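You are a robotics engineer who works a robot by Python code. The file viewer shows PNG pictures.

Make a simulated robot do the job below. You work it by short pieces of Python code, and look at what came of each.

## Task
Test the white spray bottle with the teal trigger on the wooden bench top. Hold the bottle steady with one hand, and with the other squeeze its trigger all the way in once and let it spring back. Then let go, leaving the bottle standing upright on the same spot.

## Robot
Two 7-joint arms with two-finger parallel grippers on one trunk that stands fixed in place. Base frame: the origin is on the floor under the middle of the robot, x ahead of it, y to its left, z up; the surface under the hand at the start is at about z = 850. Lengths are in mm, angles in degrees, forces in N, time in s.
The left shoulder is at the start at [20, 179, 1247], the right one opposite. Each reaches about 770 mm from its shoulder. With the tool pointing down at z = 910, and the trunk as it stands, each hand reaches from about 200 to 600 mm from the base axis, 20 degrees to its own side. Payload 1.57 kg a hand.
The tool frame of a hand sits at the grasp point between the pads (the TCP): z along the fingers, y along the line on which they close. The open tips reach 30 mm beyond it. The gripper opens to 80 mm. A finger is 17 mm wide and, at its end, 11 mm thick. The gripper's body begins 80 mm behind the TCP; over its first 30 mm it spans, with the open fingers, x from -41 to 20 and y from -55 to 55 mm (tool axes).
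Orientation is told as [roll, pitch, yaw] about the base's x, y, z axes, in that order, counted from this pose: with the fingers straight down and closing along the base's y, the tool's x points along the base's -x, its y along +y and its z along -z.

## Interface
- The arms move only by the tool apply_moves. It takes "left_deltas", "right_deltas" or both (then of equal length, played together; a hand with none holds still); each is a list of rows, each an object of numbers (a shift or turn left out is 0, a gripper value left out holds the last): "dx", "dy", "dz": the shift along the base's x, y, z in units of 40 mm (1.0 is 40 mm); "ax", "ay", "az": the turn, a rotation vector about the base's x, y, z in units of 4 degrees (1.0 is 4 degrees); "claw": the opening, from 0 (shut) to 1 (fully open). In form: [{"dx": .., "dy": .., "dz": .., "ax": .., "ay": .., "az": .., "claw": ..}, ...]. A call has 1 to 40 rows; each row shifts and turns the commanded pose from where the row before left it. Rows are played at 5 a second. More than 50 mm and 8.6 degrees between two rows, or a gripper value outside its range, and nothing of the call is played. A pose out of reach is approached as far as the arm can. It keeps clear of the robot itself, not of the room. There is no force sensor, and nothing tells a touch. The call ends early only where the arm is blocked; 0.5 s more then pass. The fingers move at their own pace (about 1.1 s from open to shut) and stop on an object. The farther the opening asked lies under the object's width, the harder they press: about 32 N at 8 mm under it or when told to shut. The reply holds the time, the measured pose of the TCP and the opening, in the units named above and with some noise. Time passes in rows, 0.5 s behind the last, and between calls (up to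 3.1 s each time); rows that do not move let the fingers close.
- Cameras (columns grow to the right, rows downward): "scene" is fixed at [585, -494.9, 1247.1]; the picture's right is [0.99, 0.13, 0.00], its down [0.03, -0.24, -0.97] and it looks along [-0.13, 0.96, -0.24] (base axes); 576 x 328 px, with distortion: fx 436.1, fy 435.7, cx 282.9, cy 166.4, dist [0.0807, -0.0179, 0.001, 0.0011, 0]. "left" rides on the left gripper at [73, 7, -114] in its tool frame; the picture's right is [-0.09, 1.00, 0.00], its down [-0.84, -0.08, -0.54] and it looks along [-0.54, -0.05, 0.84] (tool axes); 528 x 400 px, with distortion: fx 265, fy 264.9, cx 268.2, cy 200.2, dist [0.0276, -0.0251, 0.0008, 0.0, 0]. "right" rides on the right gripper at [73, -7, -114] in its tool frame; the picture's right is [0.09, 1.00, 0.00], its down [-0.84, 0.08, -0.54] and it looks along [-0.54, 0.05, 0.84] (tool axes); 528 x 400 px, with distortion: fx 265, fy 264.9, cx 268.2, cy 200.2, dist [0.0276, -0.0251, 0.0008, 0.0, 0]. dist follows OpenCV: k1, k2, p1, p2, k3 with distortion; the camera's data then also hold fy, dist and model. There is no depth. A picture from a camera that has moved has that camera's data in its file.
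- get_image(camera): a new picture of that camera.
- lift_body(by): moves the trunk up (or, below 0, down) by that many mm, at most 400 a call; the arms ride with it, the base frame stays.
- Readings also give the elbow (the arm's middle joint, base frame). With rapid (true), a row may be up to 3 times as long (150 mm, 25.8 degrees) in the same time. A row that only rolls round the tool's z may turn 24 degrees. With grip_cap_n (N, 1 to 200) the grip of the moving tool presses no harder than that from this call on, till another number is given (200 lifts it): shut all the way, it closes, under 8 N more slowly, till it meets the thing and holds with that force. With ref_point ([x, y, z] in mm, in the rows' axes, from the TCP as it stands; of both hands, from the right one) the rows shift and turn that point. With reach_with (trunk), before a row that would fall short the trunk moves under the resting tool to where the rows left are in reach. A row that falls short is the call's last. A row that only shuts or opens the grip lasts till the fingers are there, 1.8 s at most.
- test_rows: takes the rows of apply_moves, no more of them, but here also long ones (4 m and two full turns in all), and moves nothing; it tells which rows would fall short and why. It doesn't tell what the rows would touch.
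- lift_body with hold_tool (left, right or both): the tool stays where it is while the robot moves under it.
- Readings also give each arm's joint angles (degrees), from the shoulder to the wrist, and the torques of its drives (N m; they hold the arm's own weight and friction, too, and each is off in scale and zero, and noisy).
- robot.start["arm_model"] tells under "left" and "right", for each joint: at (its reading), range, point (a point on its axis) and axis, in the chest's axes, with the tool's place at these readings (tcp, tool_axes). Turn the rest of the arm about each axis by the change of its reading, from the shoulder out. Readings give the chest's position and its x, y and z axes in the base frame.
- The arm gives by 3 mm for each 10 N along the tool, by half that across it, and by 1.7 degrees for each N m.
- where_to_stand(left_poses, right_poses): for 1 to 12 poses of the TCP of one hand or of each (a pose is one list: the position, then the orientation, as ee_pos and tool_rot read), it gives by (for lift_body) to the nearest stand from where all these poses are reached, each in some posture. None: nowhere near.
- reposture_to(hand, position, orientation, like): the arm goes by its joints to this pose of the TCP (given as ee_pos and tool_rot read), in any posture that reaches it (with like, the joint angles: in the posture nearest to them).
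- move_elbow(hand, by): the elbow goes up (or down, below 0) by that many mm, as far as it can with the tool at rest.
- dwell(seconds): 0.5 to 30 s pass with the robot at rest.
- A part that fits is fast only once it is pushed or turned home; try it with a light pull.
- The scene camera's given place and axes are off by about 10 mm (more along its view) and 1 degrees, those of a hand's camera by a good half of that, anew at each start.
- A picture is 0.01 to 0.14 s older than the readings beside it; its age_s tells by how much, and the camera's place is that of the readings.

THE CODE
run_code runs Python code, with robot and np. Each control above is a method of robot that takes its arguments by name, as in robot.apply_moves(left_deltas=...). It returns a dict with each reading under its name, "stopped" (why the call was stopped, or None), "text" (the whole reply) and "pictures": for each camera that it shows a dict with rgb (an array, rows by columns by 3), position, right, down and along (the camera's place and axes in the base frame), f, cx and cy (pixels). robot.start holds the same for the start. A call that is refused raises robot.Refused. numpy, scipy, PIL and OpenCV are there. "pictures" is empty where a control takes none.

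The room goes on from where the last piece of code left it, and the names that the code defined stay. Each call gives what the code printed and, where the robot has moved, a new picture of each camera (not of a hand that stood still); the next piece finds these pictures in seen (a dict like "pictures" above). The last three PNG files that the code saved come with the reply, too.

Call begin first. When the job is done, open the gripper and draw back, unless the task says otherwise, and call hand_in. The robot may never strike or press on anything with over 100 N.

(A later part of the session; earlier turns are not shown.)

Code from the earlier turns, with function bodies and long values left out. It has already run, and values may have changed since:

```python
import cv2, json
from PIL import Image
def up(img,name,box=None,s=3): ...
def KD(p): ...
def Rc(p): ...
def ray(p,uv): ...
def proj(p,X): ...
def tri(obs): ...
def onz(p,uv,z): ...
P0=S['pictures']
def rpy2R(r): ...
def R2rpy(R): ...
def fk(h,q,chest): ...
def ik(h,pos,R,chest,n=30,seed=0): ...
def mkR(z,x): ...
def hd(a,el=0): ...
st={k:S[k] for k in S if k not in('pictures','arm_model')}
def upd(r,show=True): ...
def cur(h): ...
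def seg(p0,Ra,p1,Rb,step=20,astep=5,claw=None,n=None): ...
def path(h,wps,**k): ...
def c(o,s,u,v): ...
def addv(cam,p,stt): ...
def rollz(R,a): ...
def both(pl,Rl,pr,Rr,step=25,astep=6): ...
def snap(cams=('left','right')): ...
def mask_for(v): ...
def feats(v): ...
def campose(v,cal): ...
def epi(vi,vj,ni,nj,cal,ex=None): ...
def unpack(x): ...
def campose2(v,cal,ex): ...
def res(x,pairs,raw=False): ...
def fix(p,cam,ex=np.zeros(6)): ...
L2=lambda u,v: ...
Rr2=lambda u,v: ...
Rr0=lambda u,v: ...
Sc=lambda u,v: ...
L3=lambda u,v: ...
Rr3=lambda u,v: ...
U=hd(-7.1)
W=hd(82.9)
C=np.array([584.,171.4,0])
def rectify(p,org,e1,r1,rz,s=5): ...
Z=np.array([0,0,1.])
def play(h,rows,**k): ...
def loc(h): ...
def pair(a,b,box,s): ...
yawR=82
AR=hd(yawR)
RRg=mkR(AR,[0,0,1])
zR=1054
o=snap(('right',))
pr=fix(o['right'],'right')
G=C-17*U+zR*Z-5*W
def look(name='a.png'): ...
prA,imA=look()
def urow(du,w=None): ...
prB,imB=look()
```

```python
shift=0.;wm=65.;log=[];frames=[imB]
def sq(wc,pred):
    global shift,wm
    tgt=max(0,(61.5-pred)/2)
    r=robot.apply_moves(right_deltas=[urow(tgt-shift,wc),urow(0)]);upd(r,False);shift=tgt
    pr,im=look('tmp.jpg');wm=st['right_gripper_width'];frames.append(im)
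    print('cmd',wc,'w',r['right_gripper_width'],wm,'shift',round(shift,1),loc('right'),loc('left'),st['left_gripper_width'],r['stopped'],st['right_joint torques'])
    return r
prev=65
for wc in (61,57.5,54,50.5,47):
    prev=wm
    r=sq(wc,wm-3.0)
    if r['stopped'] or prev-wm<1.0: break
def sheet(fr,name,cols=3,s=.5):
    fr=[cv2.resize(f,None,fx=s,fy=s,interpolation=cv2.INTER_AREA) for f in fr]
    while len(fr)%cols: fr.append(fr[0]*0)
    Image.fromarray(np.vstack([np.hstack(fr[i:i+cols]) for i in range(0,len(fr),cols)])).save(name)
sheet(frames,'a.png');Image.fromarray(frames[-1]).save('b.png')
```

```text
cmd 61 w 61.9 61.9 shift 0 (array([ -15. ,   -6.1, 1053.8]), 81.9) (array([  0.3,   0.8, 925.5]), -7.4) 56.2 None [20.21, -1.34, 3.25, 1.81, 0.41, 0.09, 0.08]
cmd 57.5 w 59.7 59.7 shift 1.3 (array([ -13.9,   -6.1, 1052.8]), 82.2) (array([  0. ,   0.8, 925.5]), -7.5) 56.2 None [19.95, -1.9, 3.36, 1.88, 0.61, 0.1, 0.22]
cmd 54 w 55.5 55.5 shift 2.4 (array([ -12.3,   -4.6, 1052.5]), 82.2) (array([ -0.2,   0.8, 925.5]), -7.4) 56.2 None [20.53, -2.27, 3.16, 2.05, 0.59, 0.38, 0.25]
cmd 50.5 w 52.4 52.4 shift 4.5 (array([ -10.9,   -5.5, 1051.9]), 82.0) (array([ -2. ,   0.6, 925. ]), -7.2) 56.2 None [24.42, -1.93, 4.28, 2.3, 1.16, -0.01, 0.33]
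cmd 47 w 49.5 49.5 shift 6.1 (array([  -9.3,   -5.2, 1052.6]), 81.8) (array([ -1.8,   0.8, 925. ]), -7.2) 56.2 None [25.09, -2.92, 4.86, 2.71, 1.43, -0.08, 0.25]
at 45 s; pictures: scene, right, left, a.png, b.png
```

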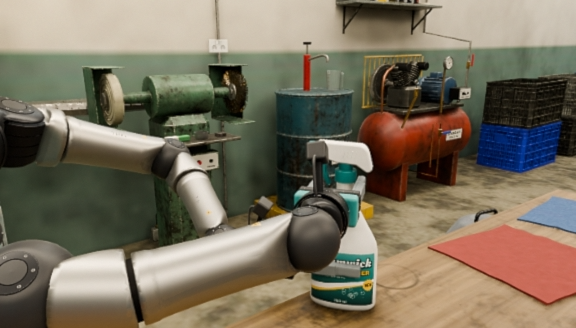

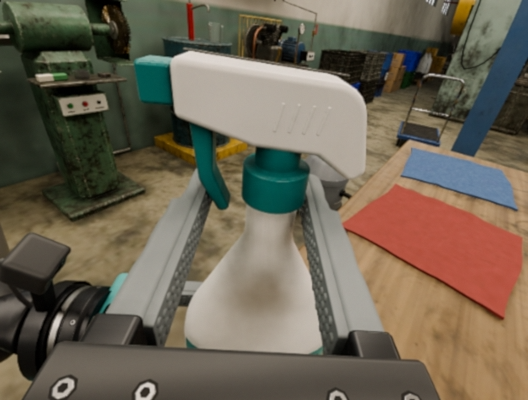

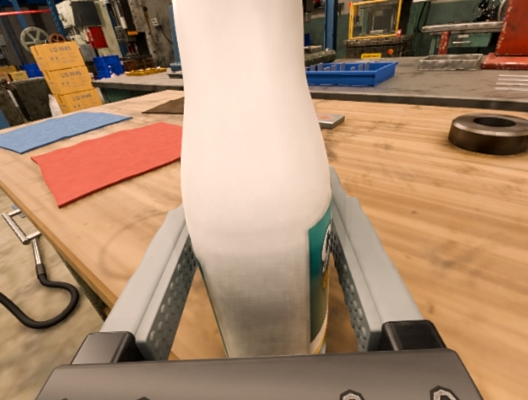

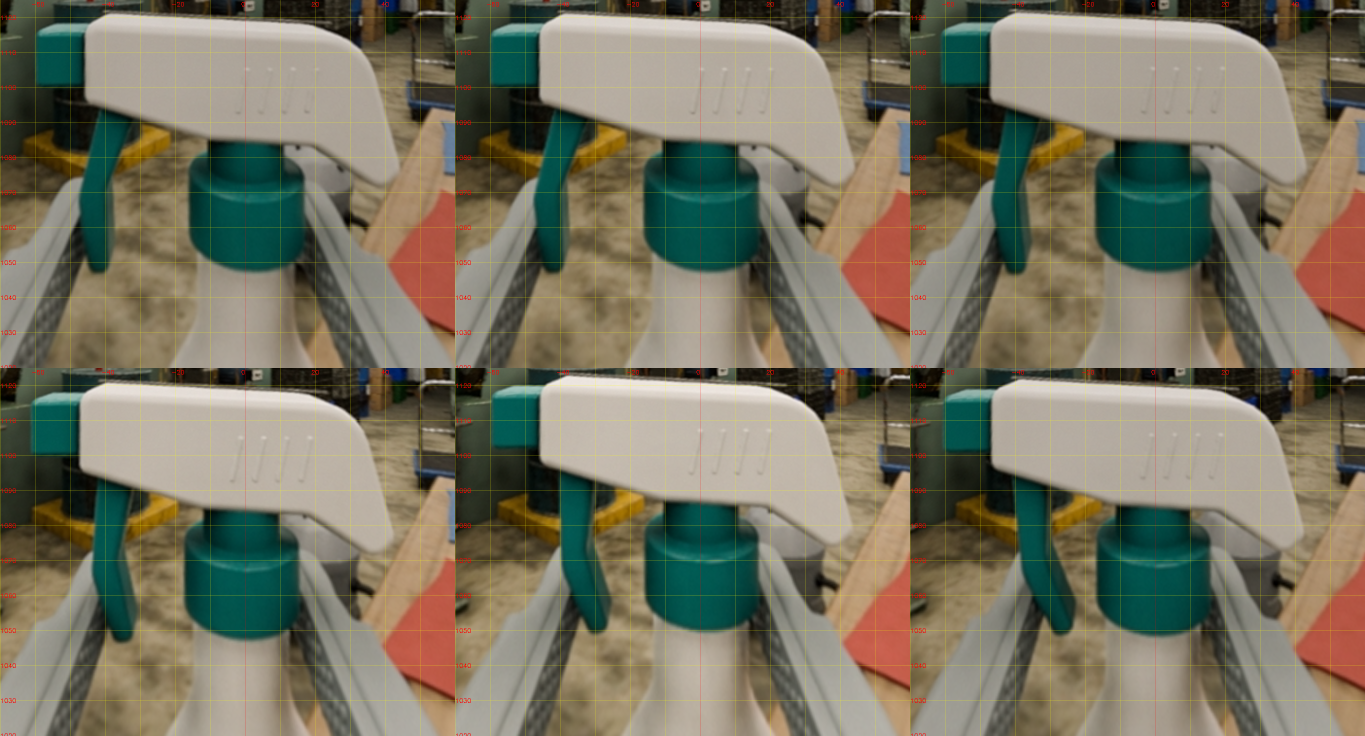

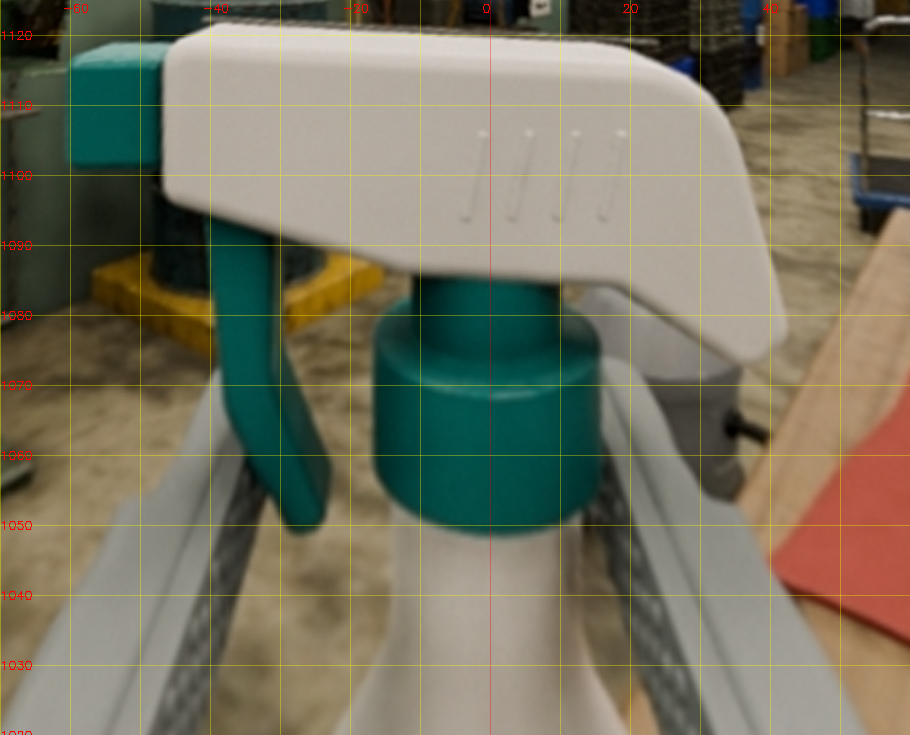

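```python
frames=[frames[-1]]
d=2.0
for wc in (43.5,40,36.5):
    prev=wm
    r=sq(wc,wm-d);d=min(2.5,prev-wm)*0.7
    if r['stopped']: break
sheet(frames,'a.png',2,.7)
```

```text
cmd 43.5 w 48.8 48.8 shift 7.0 (array([  -9.4,   -5.1, 1050.9]), 82.0) (array([ -0.2,   1.1, 924.4]), -7.3) 56.2 None [26.07, -2.69, 5.22, 2.67, 1.5, -0.31, 0.1]
cmd 40 w 48.7 48.7 shift 6.6 (array([  -9.7,   -5.3, 1051. ]), 82.0) (array([ -0.2,   0.8, 924.5]), -7.2) 56.2 None [26.4, -2.38, 5.2, 3.43, 1.56, -0.24, 0.18]
cmd 36.5 w 48.7 48.7 shift 6.4 (array([  -9.7,   -5.3, 1050.9]), 82.1) (array([ -0.3,   0.8, 924.4]), -7.3) 56.2 None [27.1, -3.07, 5.25, 3.14, 1.58, -0.15, 0.13]
at 47 s; pictures: scene, right, left, a.png
```

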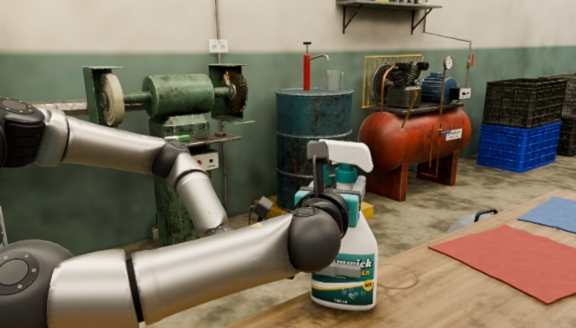

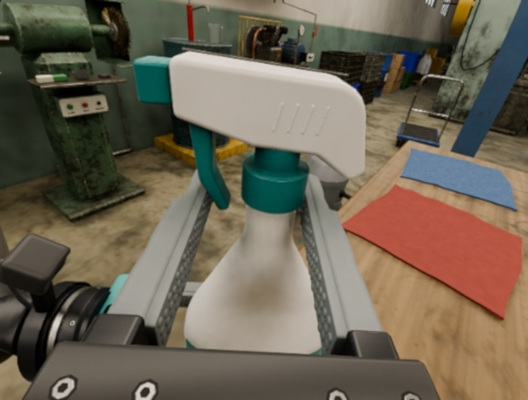

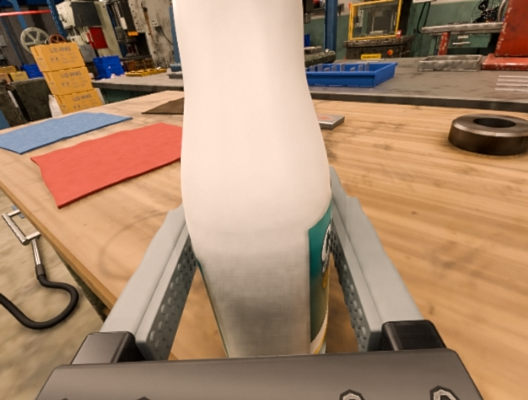

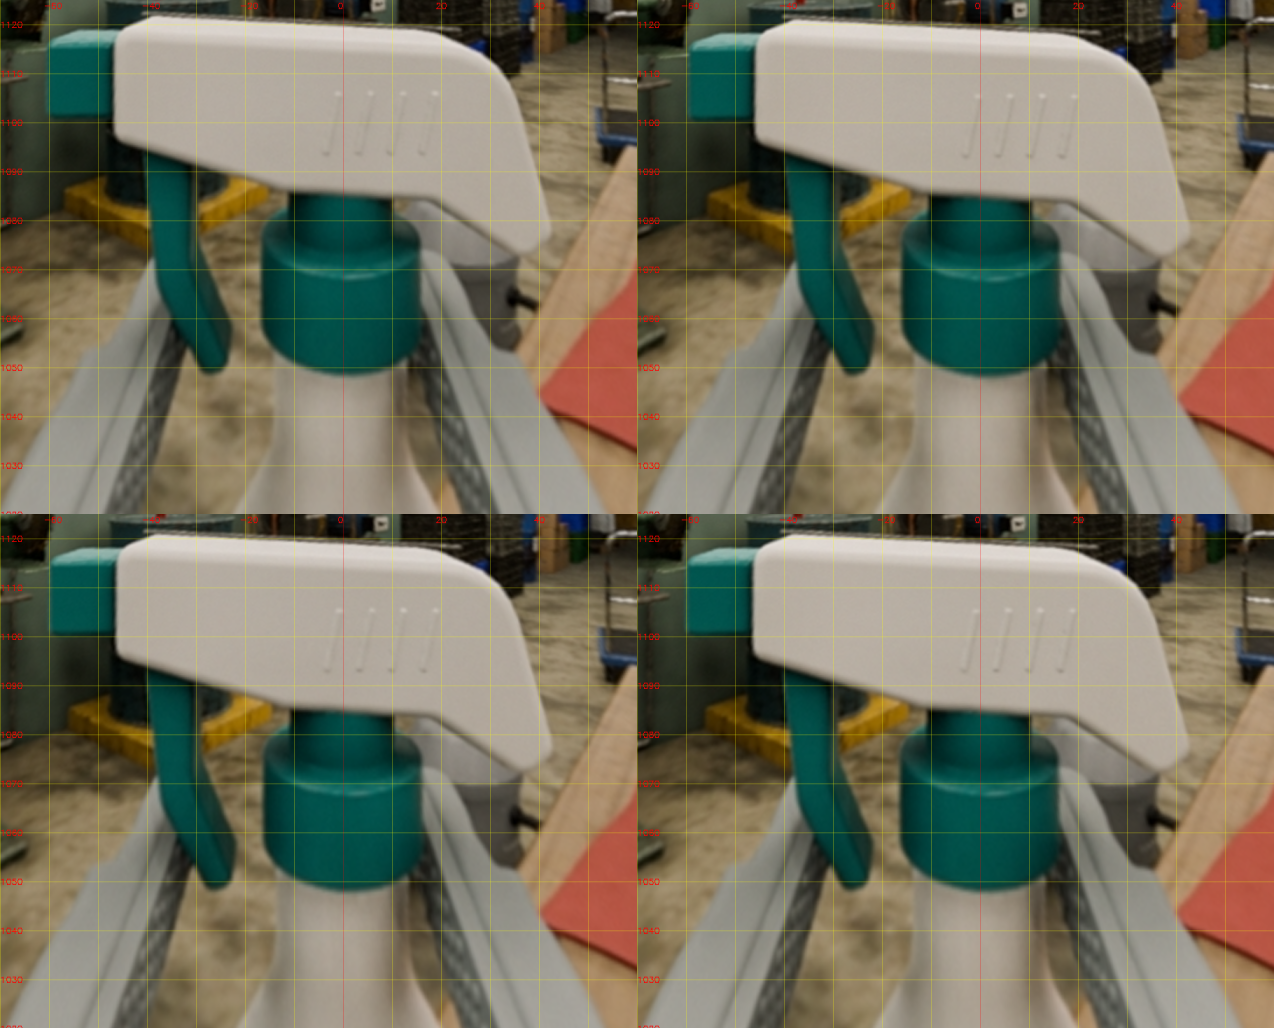

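```python
imFull=frames[-1]
rows=[urow(0,46),urow(-2.2,52),urow(-2.6,57.5),urow(-1.8,63),urow(-0.6,70),urow(0,80),urow(0)]
r=play('right',rows)
robot.dwell(seconds=1.0)
prC,imC=look('tmp.jpg');print(loc('right'),loc('left'))
sheet([imA,imFull,imC],'a.png',3,.55)
```

```text
t 49.6 stopped None chest [-0.5, -0.2, 1121.6]
  left [583.8, 172.8, 925.6] z [ 0.992 -0.125  0.001] x [-0.002 -0.003  1.   ] w 56.2 q [64.4, 49.9, -94.6, 99.3, -39.6, -50.1, -62.9] tq [8.54, 1.88, 4.17, 1.7, -0.45, -0.15, -0.05] el [207.6, 382.4, 1029.6]
  right [566.1, 169.2, 1053.5] z [0.143 0.99  0.003] x [ 0.001 -0.003  1.   ] w 79.8 q [69.9, 2.5, -55.0, 44.6, -44.4, 48.9, -80.4] tq [20.66, -1.14, 3.42, 1.31, 0.39, -0.2, 0.1] el [299.0, -169.0, 1035.8]
(array([ -17.5,   -4.4, 1053.5]), 81.8) (array([ -0.4,   1.4, 925.6]), -7.2)
at 51 s; pictures: scene, right, left, a.png
```

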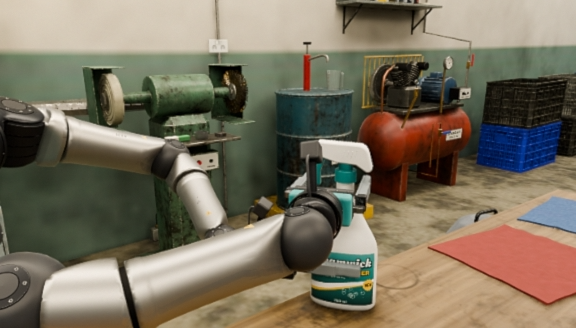

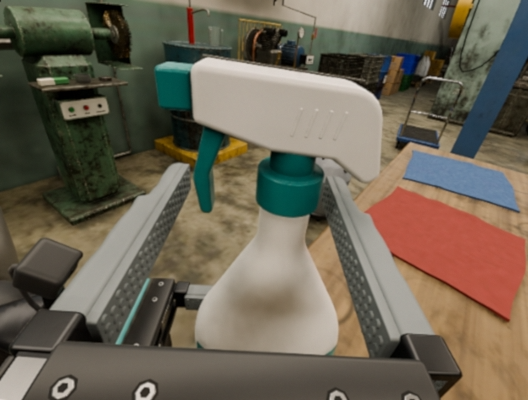

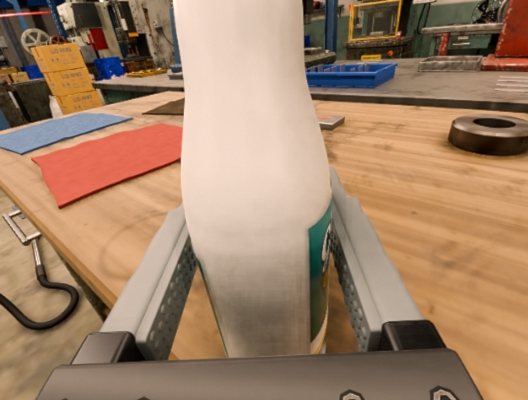

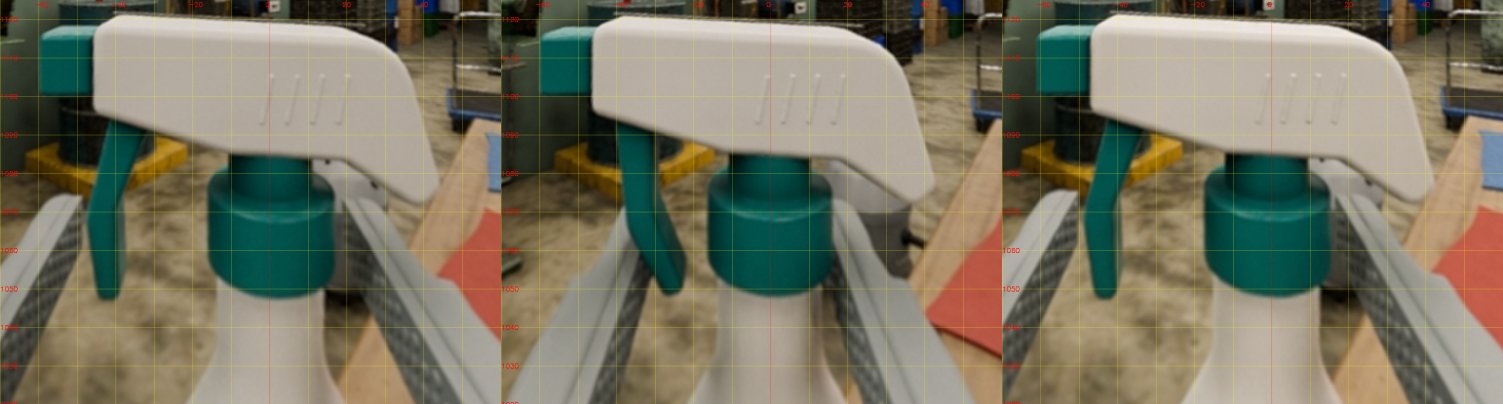

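```python
p,R=cur('right')
r=play('right',path('right',[(p-70*AR,R)],step=10)+seg(p-70*AR,R,[535,10,1100],mkR(hd(72,-5),[0,0,1]),step=18))
if not r['stopped']:
    r=play('left',[{'claw':w/80} for w in (54,58,63,70,80)]+[{}])
    robot.dwell(seconds=0.8)
```

```text
t 53.7 stopped None chest [0.3, 0.7, 1119.9]
  left [583.8, 172.7, 925.6] z [ 0.992 -0.129  0.   ] x [-0.001 -0.003  1.   ] w 56.2 q [64.5, 50.0, -94.6, 99.4, -39.5, -50.0, -63.0] tq [8.87, 2.48, 4.3, 1.87, -0.5, -0.28, -0.03] el [207.6, 382.4, 1029.6]
  right [534.1, 9.2, 1099.9] z [ 0.3    0.95  -0.085] x [0.028 0.081 0.996] w 79.8 q [71.0, 37.8, -60.2, 84.4, -47.6, 38.0, -56.3] tq [17.68, 1.35, 4.85, 0.37, 0.17, -0.6, 0.14] el [257.0, -338.8, 1052.3]
t 55.6 stopped None chest [0.3, 0.5, 1119.9]
  left [583.2, 171.5, 924.7] z [ 0.992 -0.125  0.   ] x [-0.    -0.002  1.   ] w 80.0 q [64.5, 50.0, -94.5, 99.4, -39.5, -49.9, -63.0] tq [8.63, 2.76, 4.24, 1.24, -0.53, -0.38, 0.04] el [207.6, 382.4, 1029.6]
  right [534.0, 9.5, 1099.6] z [ 0.301  0.949 -0.089] x [0.029 0.084 0.996] w 79.8 q [71.0, 37.8, -60.3, 84.5, -47.7, 37.9, -56.2] tq [18.07, 1.43, 5.02, 0.04, 0.22, -0.5, 0.09] el [257.0, -338.8, 1052.3]
at 56 s; pictures: scene, right, left
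```

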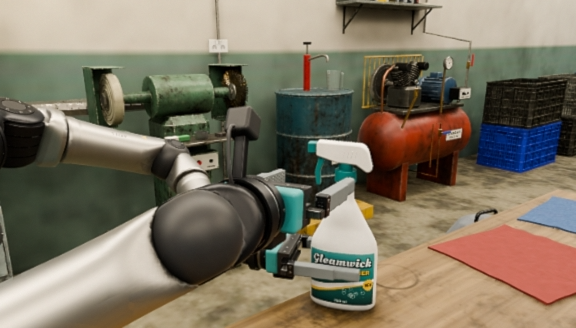

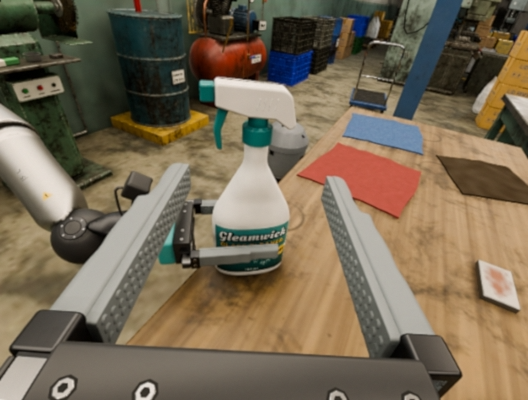

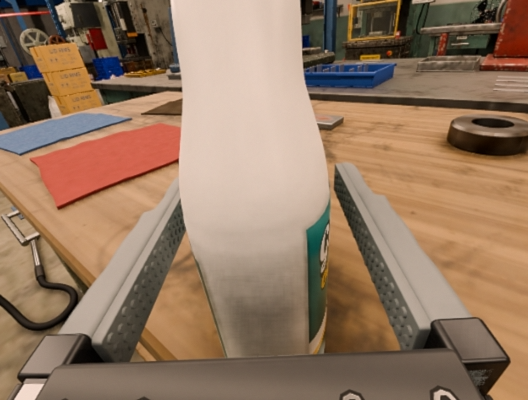

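```python
p,R=cur('left')
rows=path('left',[(p-110*U,R)],step=10)+seg(p-110*U,R,[420,250,945],mkR(hd(-12,-12),[0,0,1]),step=15,astep=3)
t=robot.test_rows(left_deltas=rows)['text'];print(t)
if 'every row' in t:
    r=play('left',rows)
    r=play('right',path('right',[([490,-60,1150],mkR(hd(65,-10),[0,0,1]))],step=18))
    robot.dwell(seconds=1.0)
    o=snap(('scene',))
    Image.fromarray(pair(P0['scene']['rgb'],o['scene']['rgb'],(280,125,410,325),4)).save('a.png')
    g=lambda i:cv2.cvtColor(i,cv2.COLOR_RGB2GRAY).astype(np.float32)
    for nm,(x0,y0,x1,y1) in dict(label=(313,248,376,305),head=(306,138,375,186)).items():
        print(nm,cv2.phaseCorrelate(g(P0['scene']['rgb'])[y0:y1,x0:x1].copy(),g(o['scene']['rgb'])[y0:y1,x0:x1].copy()))
```

```text
every row is in reach
t 60.4 stopped None chest [0.3, 0.5, 1119.7]
  left [419.6, 250.7, 944.3] z [ 0.956 -0.206 -0.208] x [ 0.203 -0.047  0.978] w 80.0 q [63.4, 88.8, -97.1, 135.5, -34.6, -39.3, -69.2] tq [3.59, 4.34, 3.5, 1.81, -0.43, -0.27, -0.04] el [47.6, 469.5, 1100.0]
  right [534.1, 9.6, 1099.5] z [ 0.301  0.95  -0.087] x [0.029 0.082 0.996] w 79.8 q [71.0, 37.8, -60.3, 84.5, -47.7, 37.9, -56.2] tq [18.49, 1.66, 4.92, 0.22, 0.2, -0.57, 0.13] el [257.0, -338.8, 1052.3]
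t 62.1 stopped None chest [0.5, 0.5, 1119.7]
  left [420.0, 250.5, 943.8] z [ 0.956 -0.206 -0.208] x [ 0.203 -0.047  0.978] w 80.0 q [63.3, 88.7, -97.1, 135.5, -34.6, -39.4, -69.1] tq [3.84, 4.66, 3.58, 1.84, -0.42, -0.29, 0.01] el [49.5, 470.6, 1103.2]
  right [492.4, -60.7, 1150.6] z [ 0.419  0.89  -0.181] x [0.077 0.163 0.984] w 79.8 q [81.5, 56.5, -65.4, 102.4, -54.6, 34.6, -34.9] tq [14.55, 0.58, 5.35, -1.18, 0.19, -0.64, 0.06] el [200.9, -407.1, 1103.3]
label ((-0.22129367592739158, -0.04424074189013183), 1.0057532099386057)
head ((-0.3019913445280338, -0.007269472238533581), 0.8485209930826116)
at 63 s; pictures: scene, right, left, a.png
```

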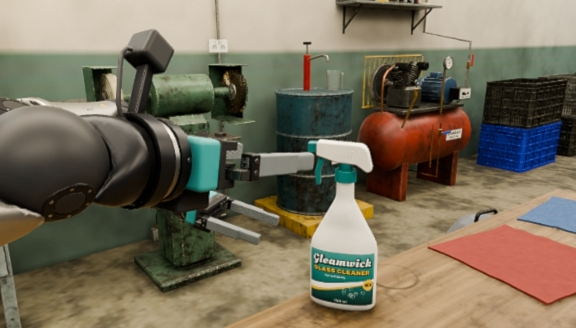

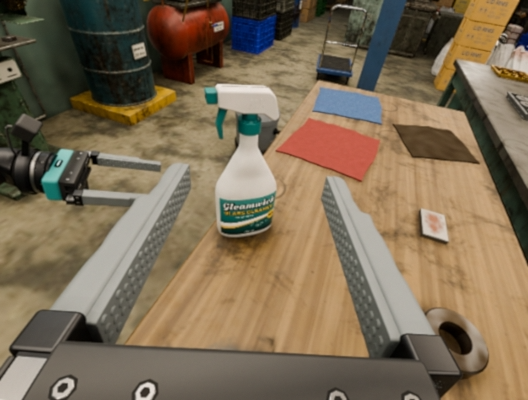

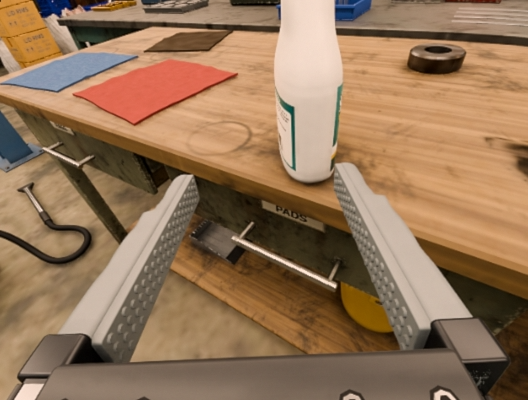

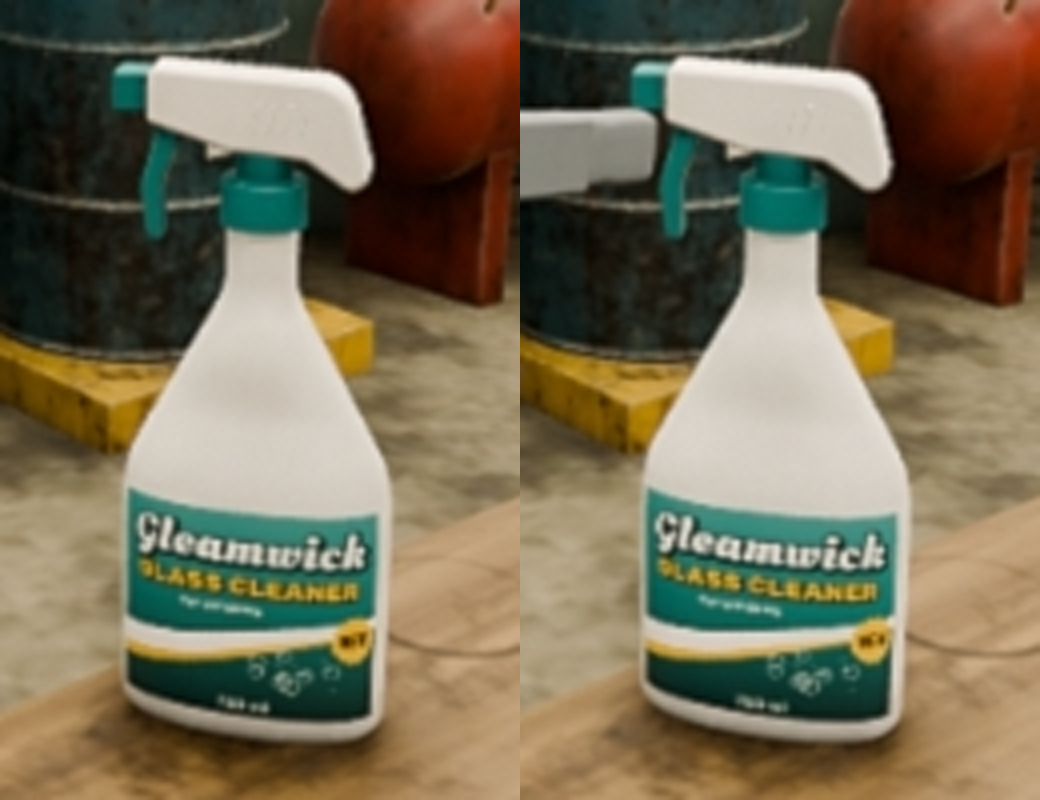

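Request:
hand_in()

```text
Handed in.
```

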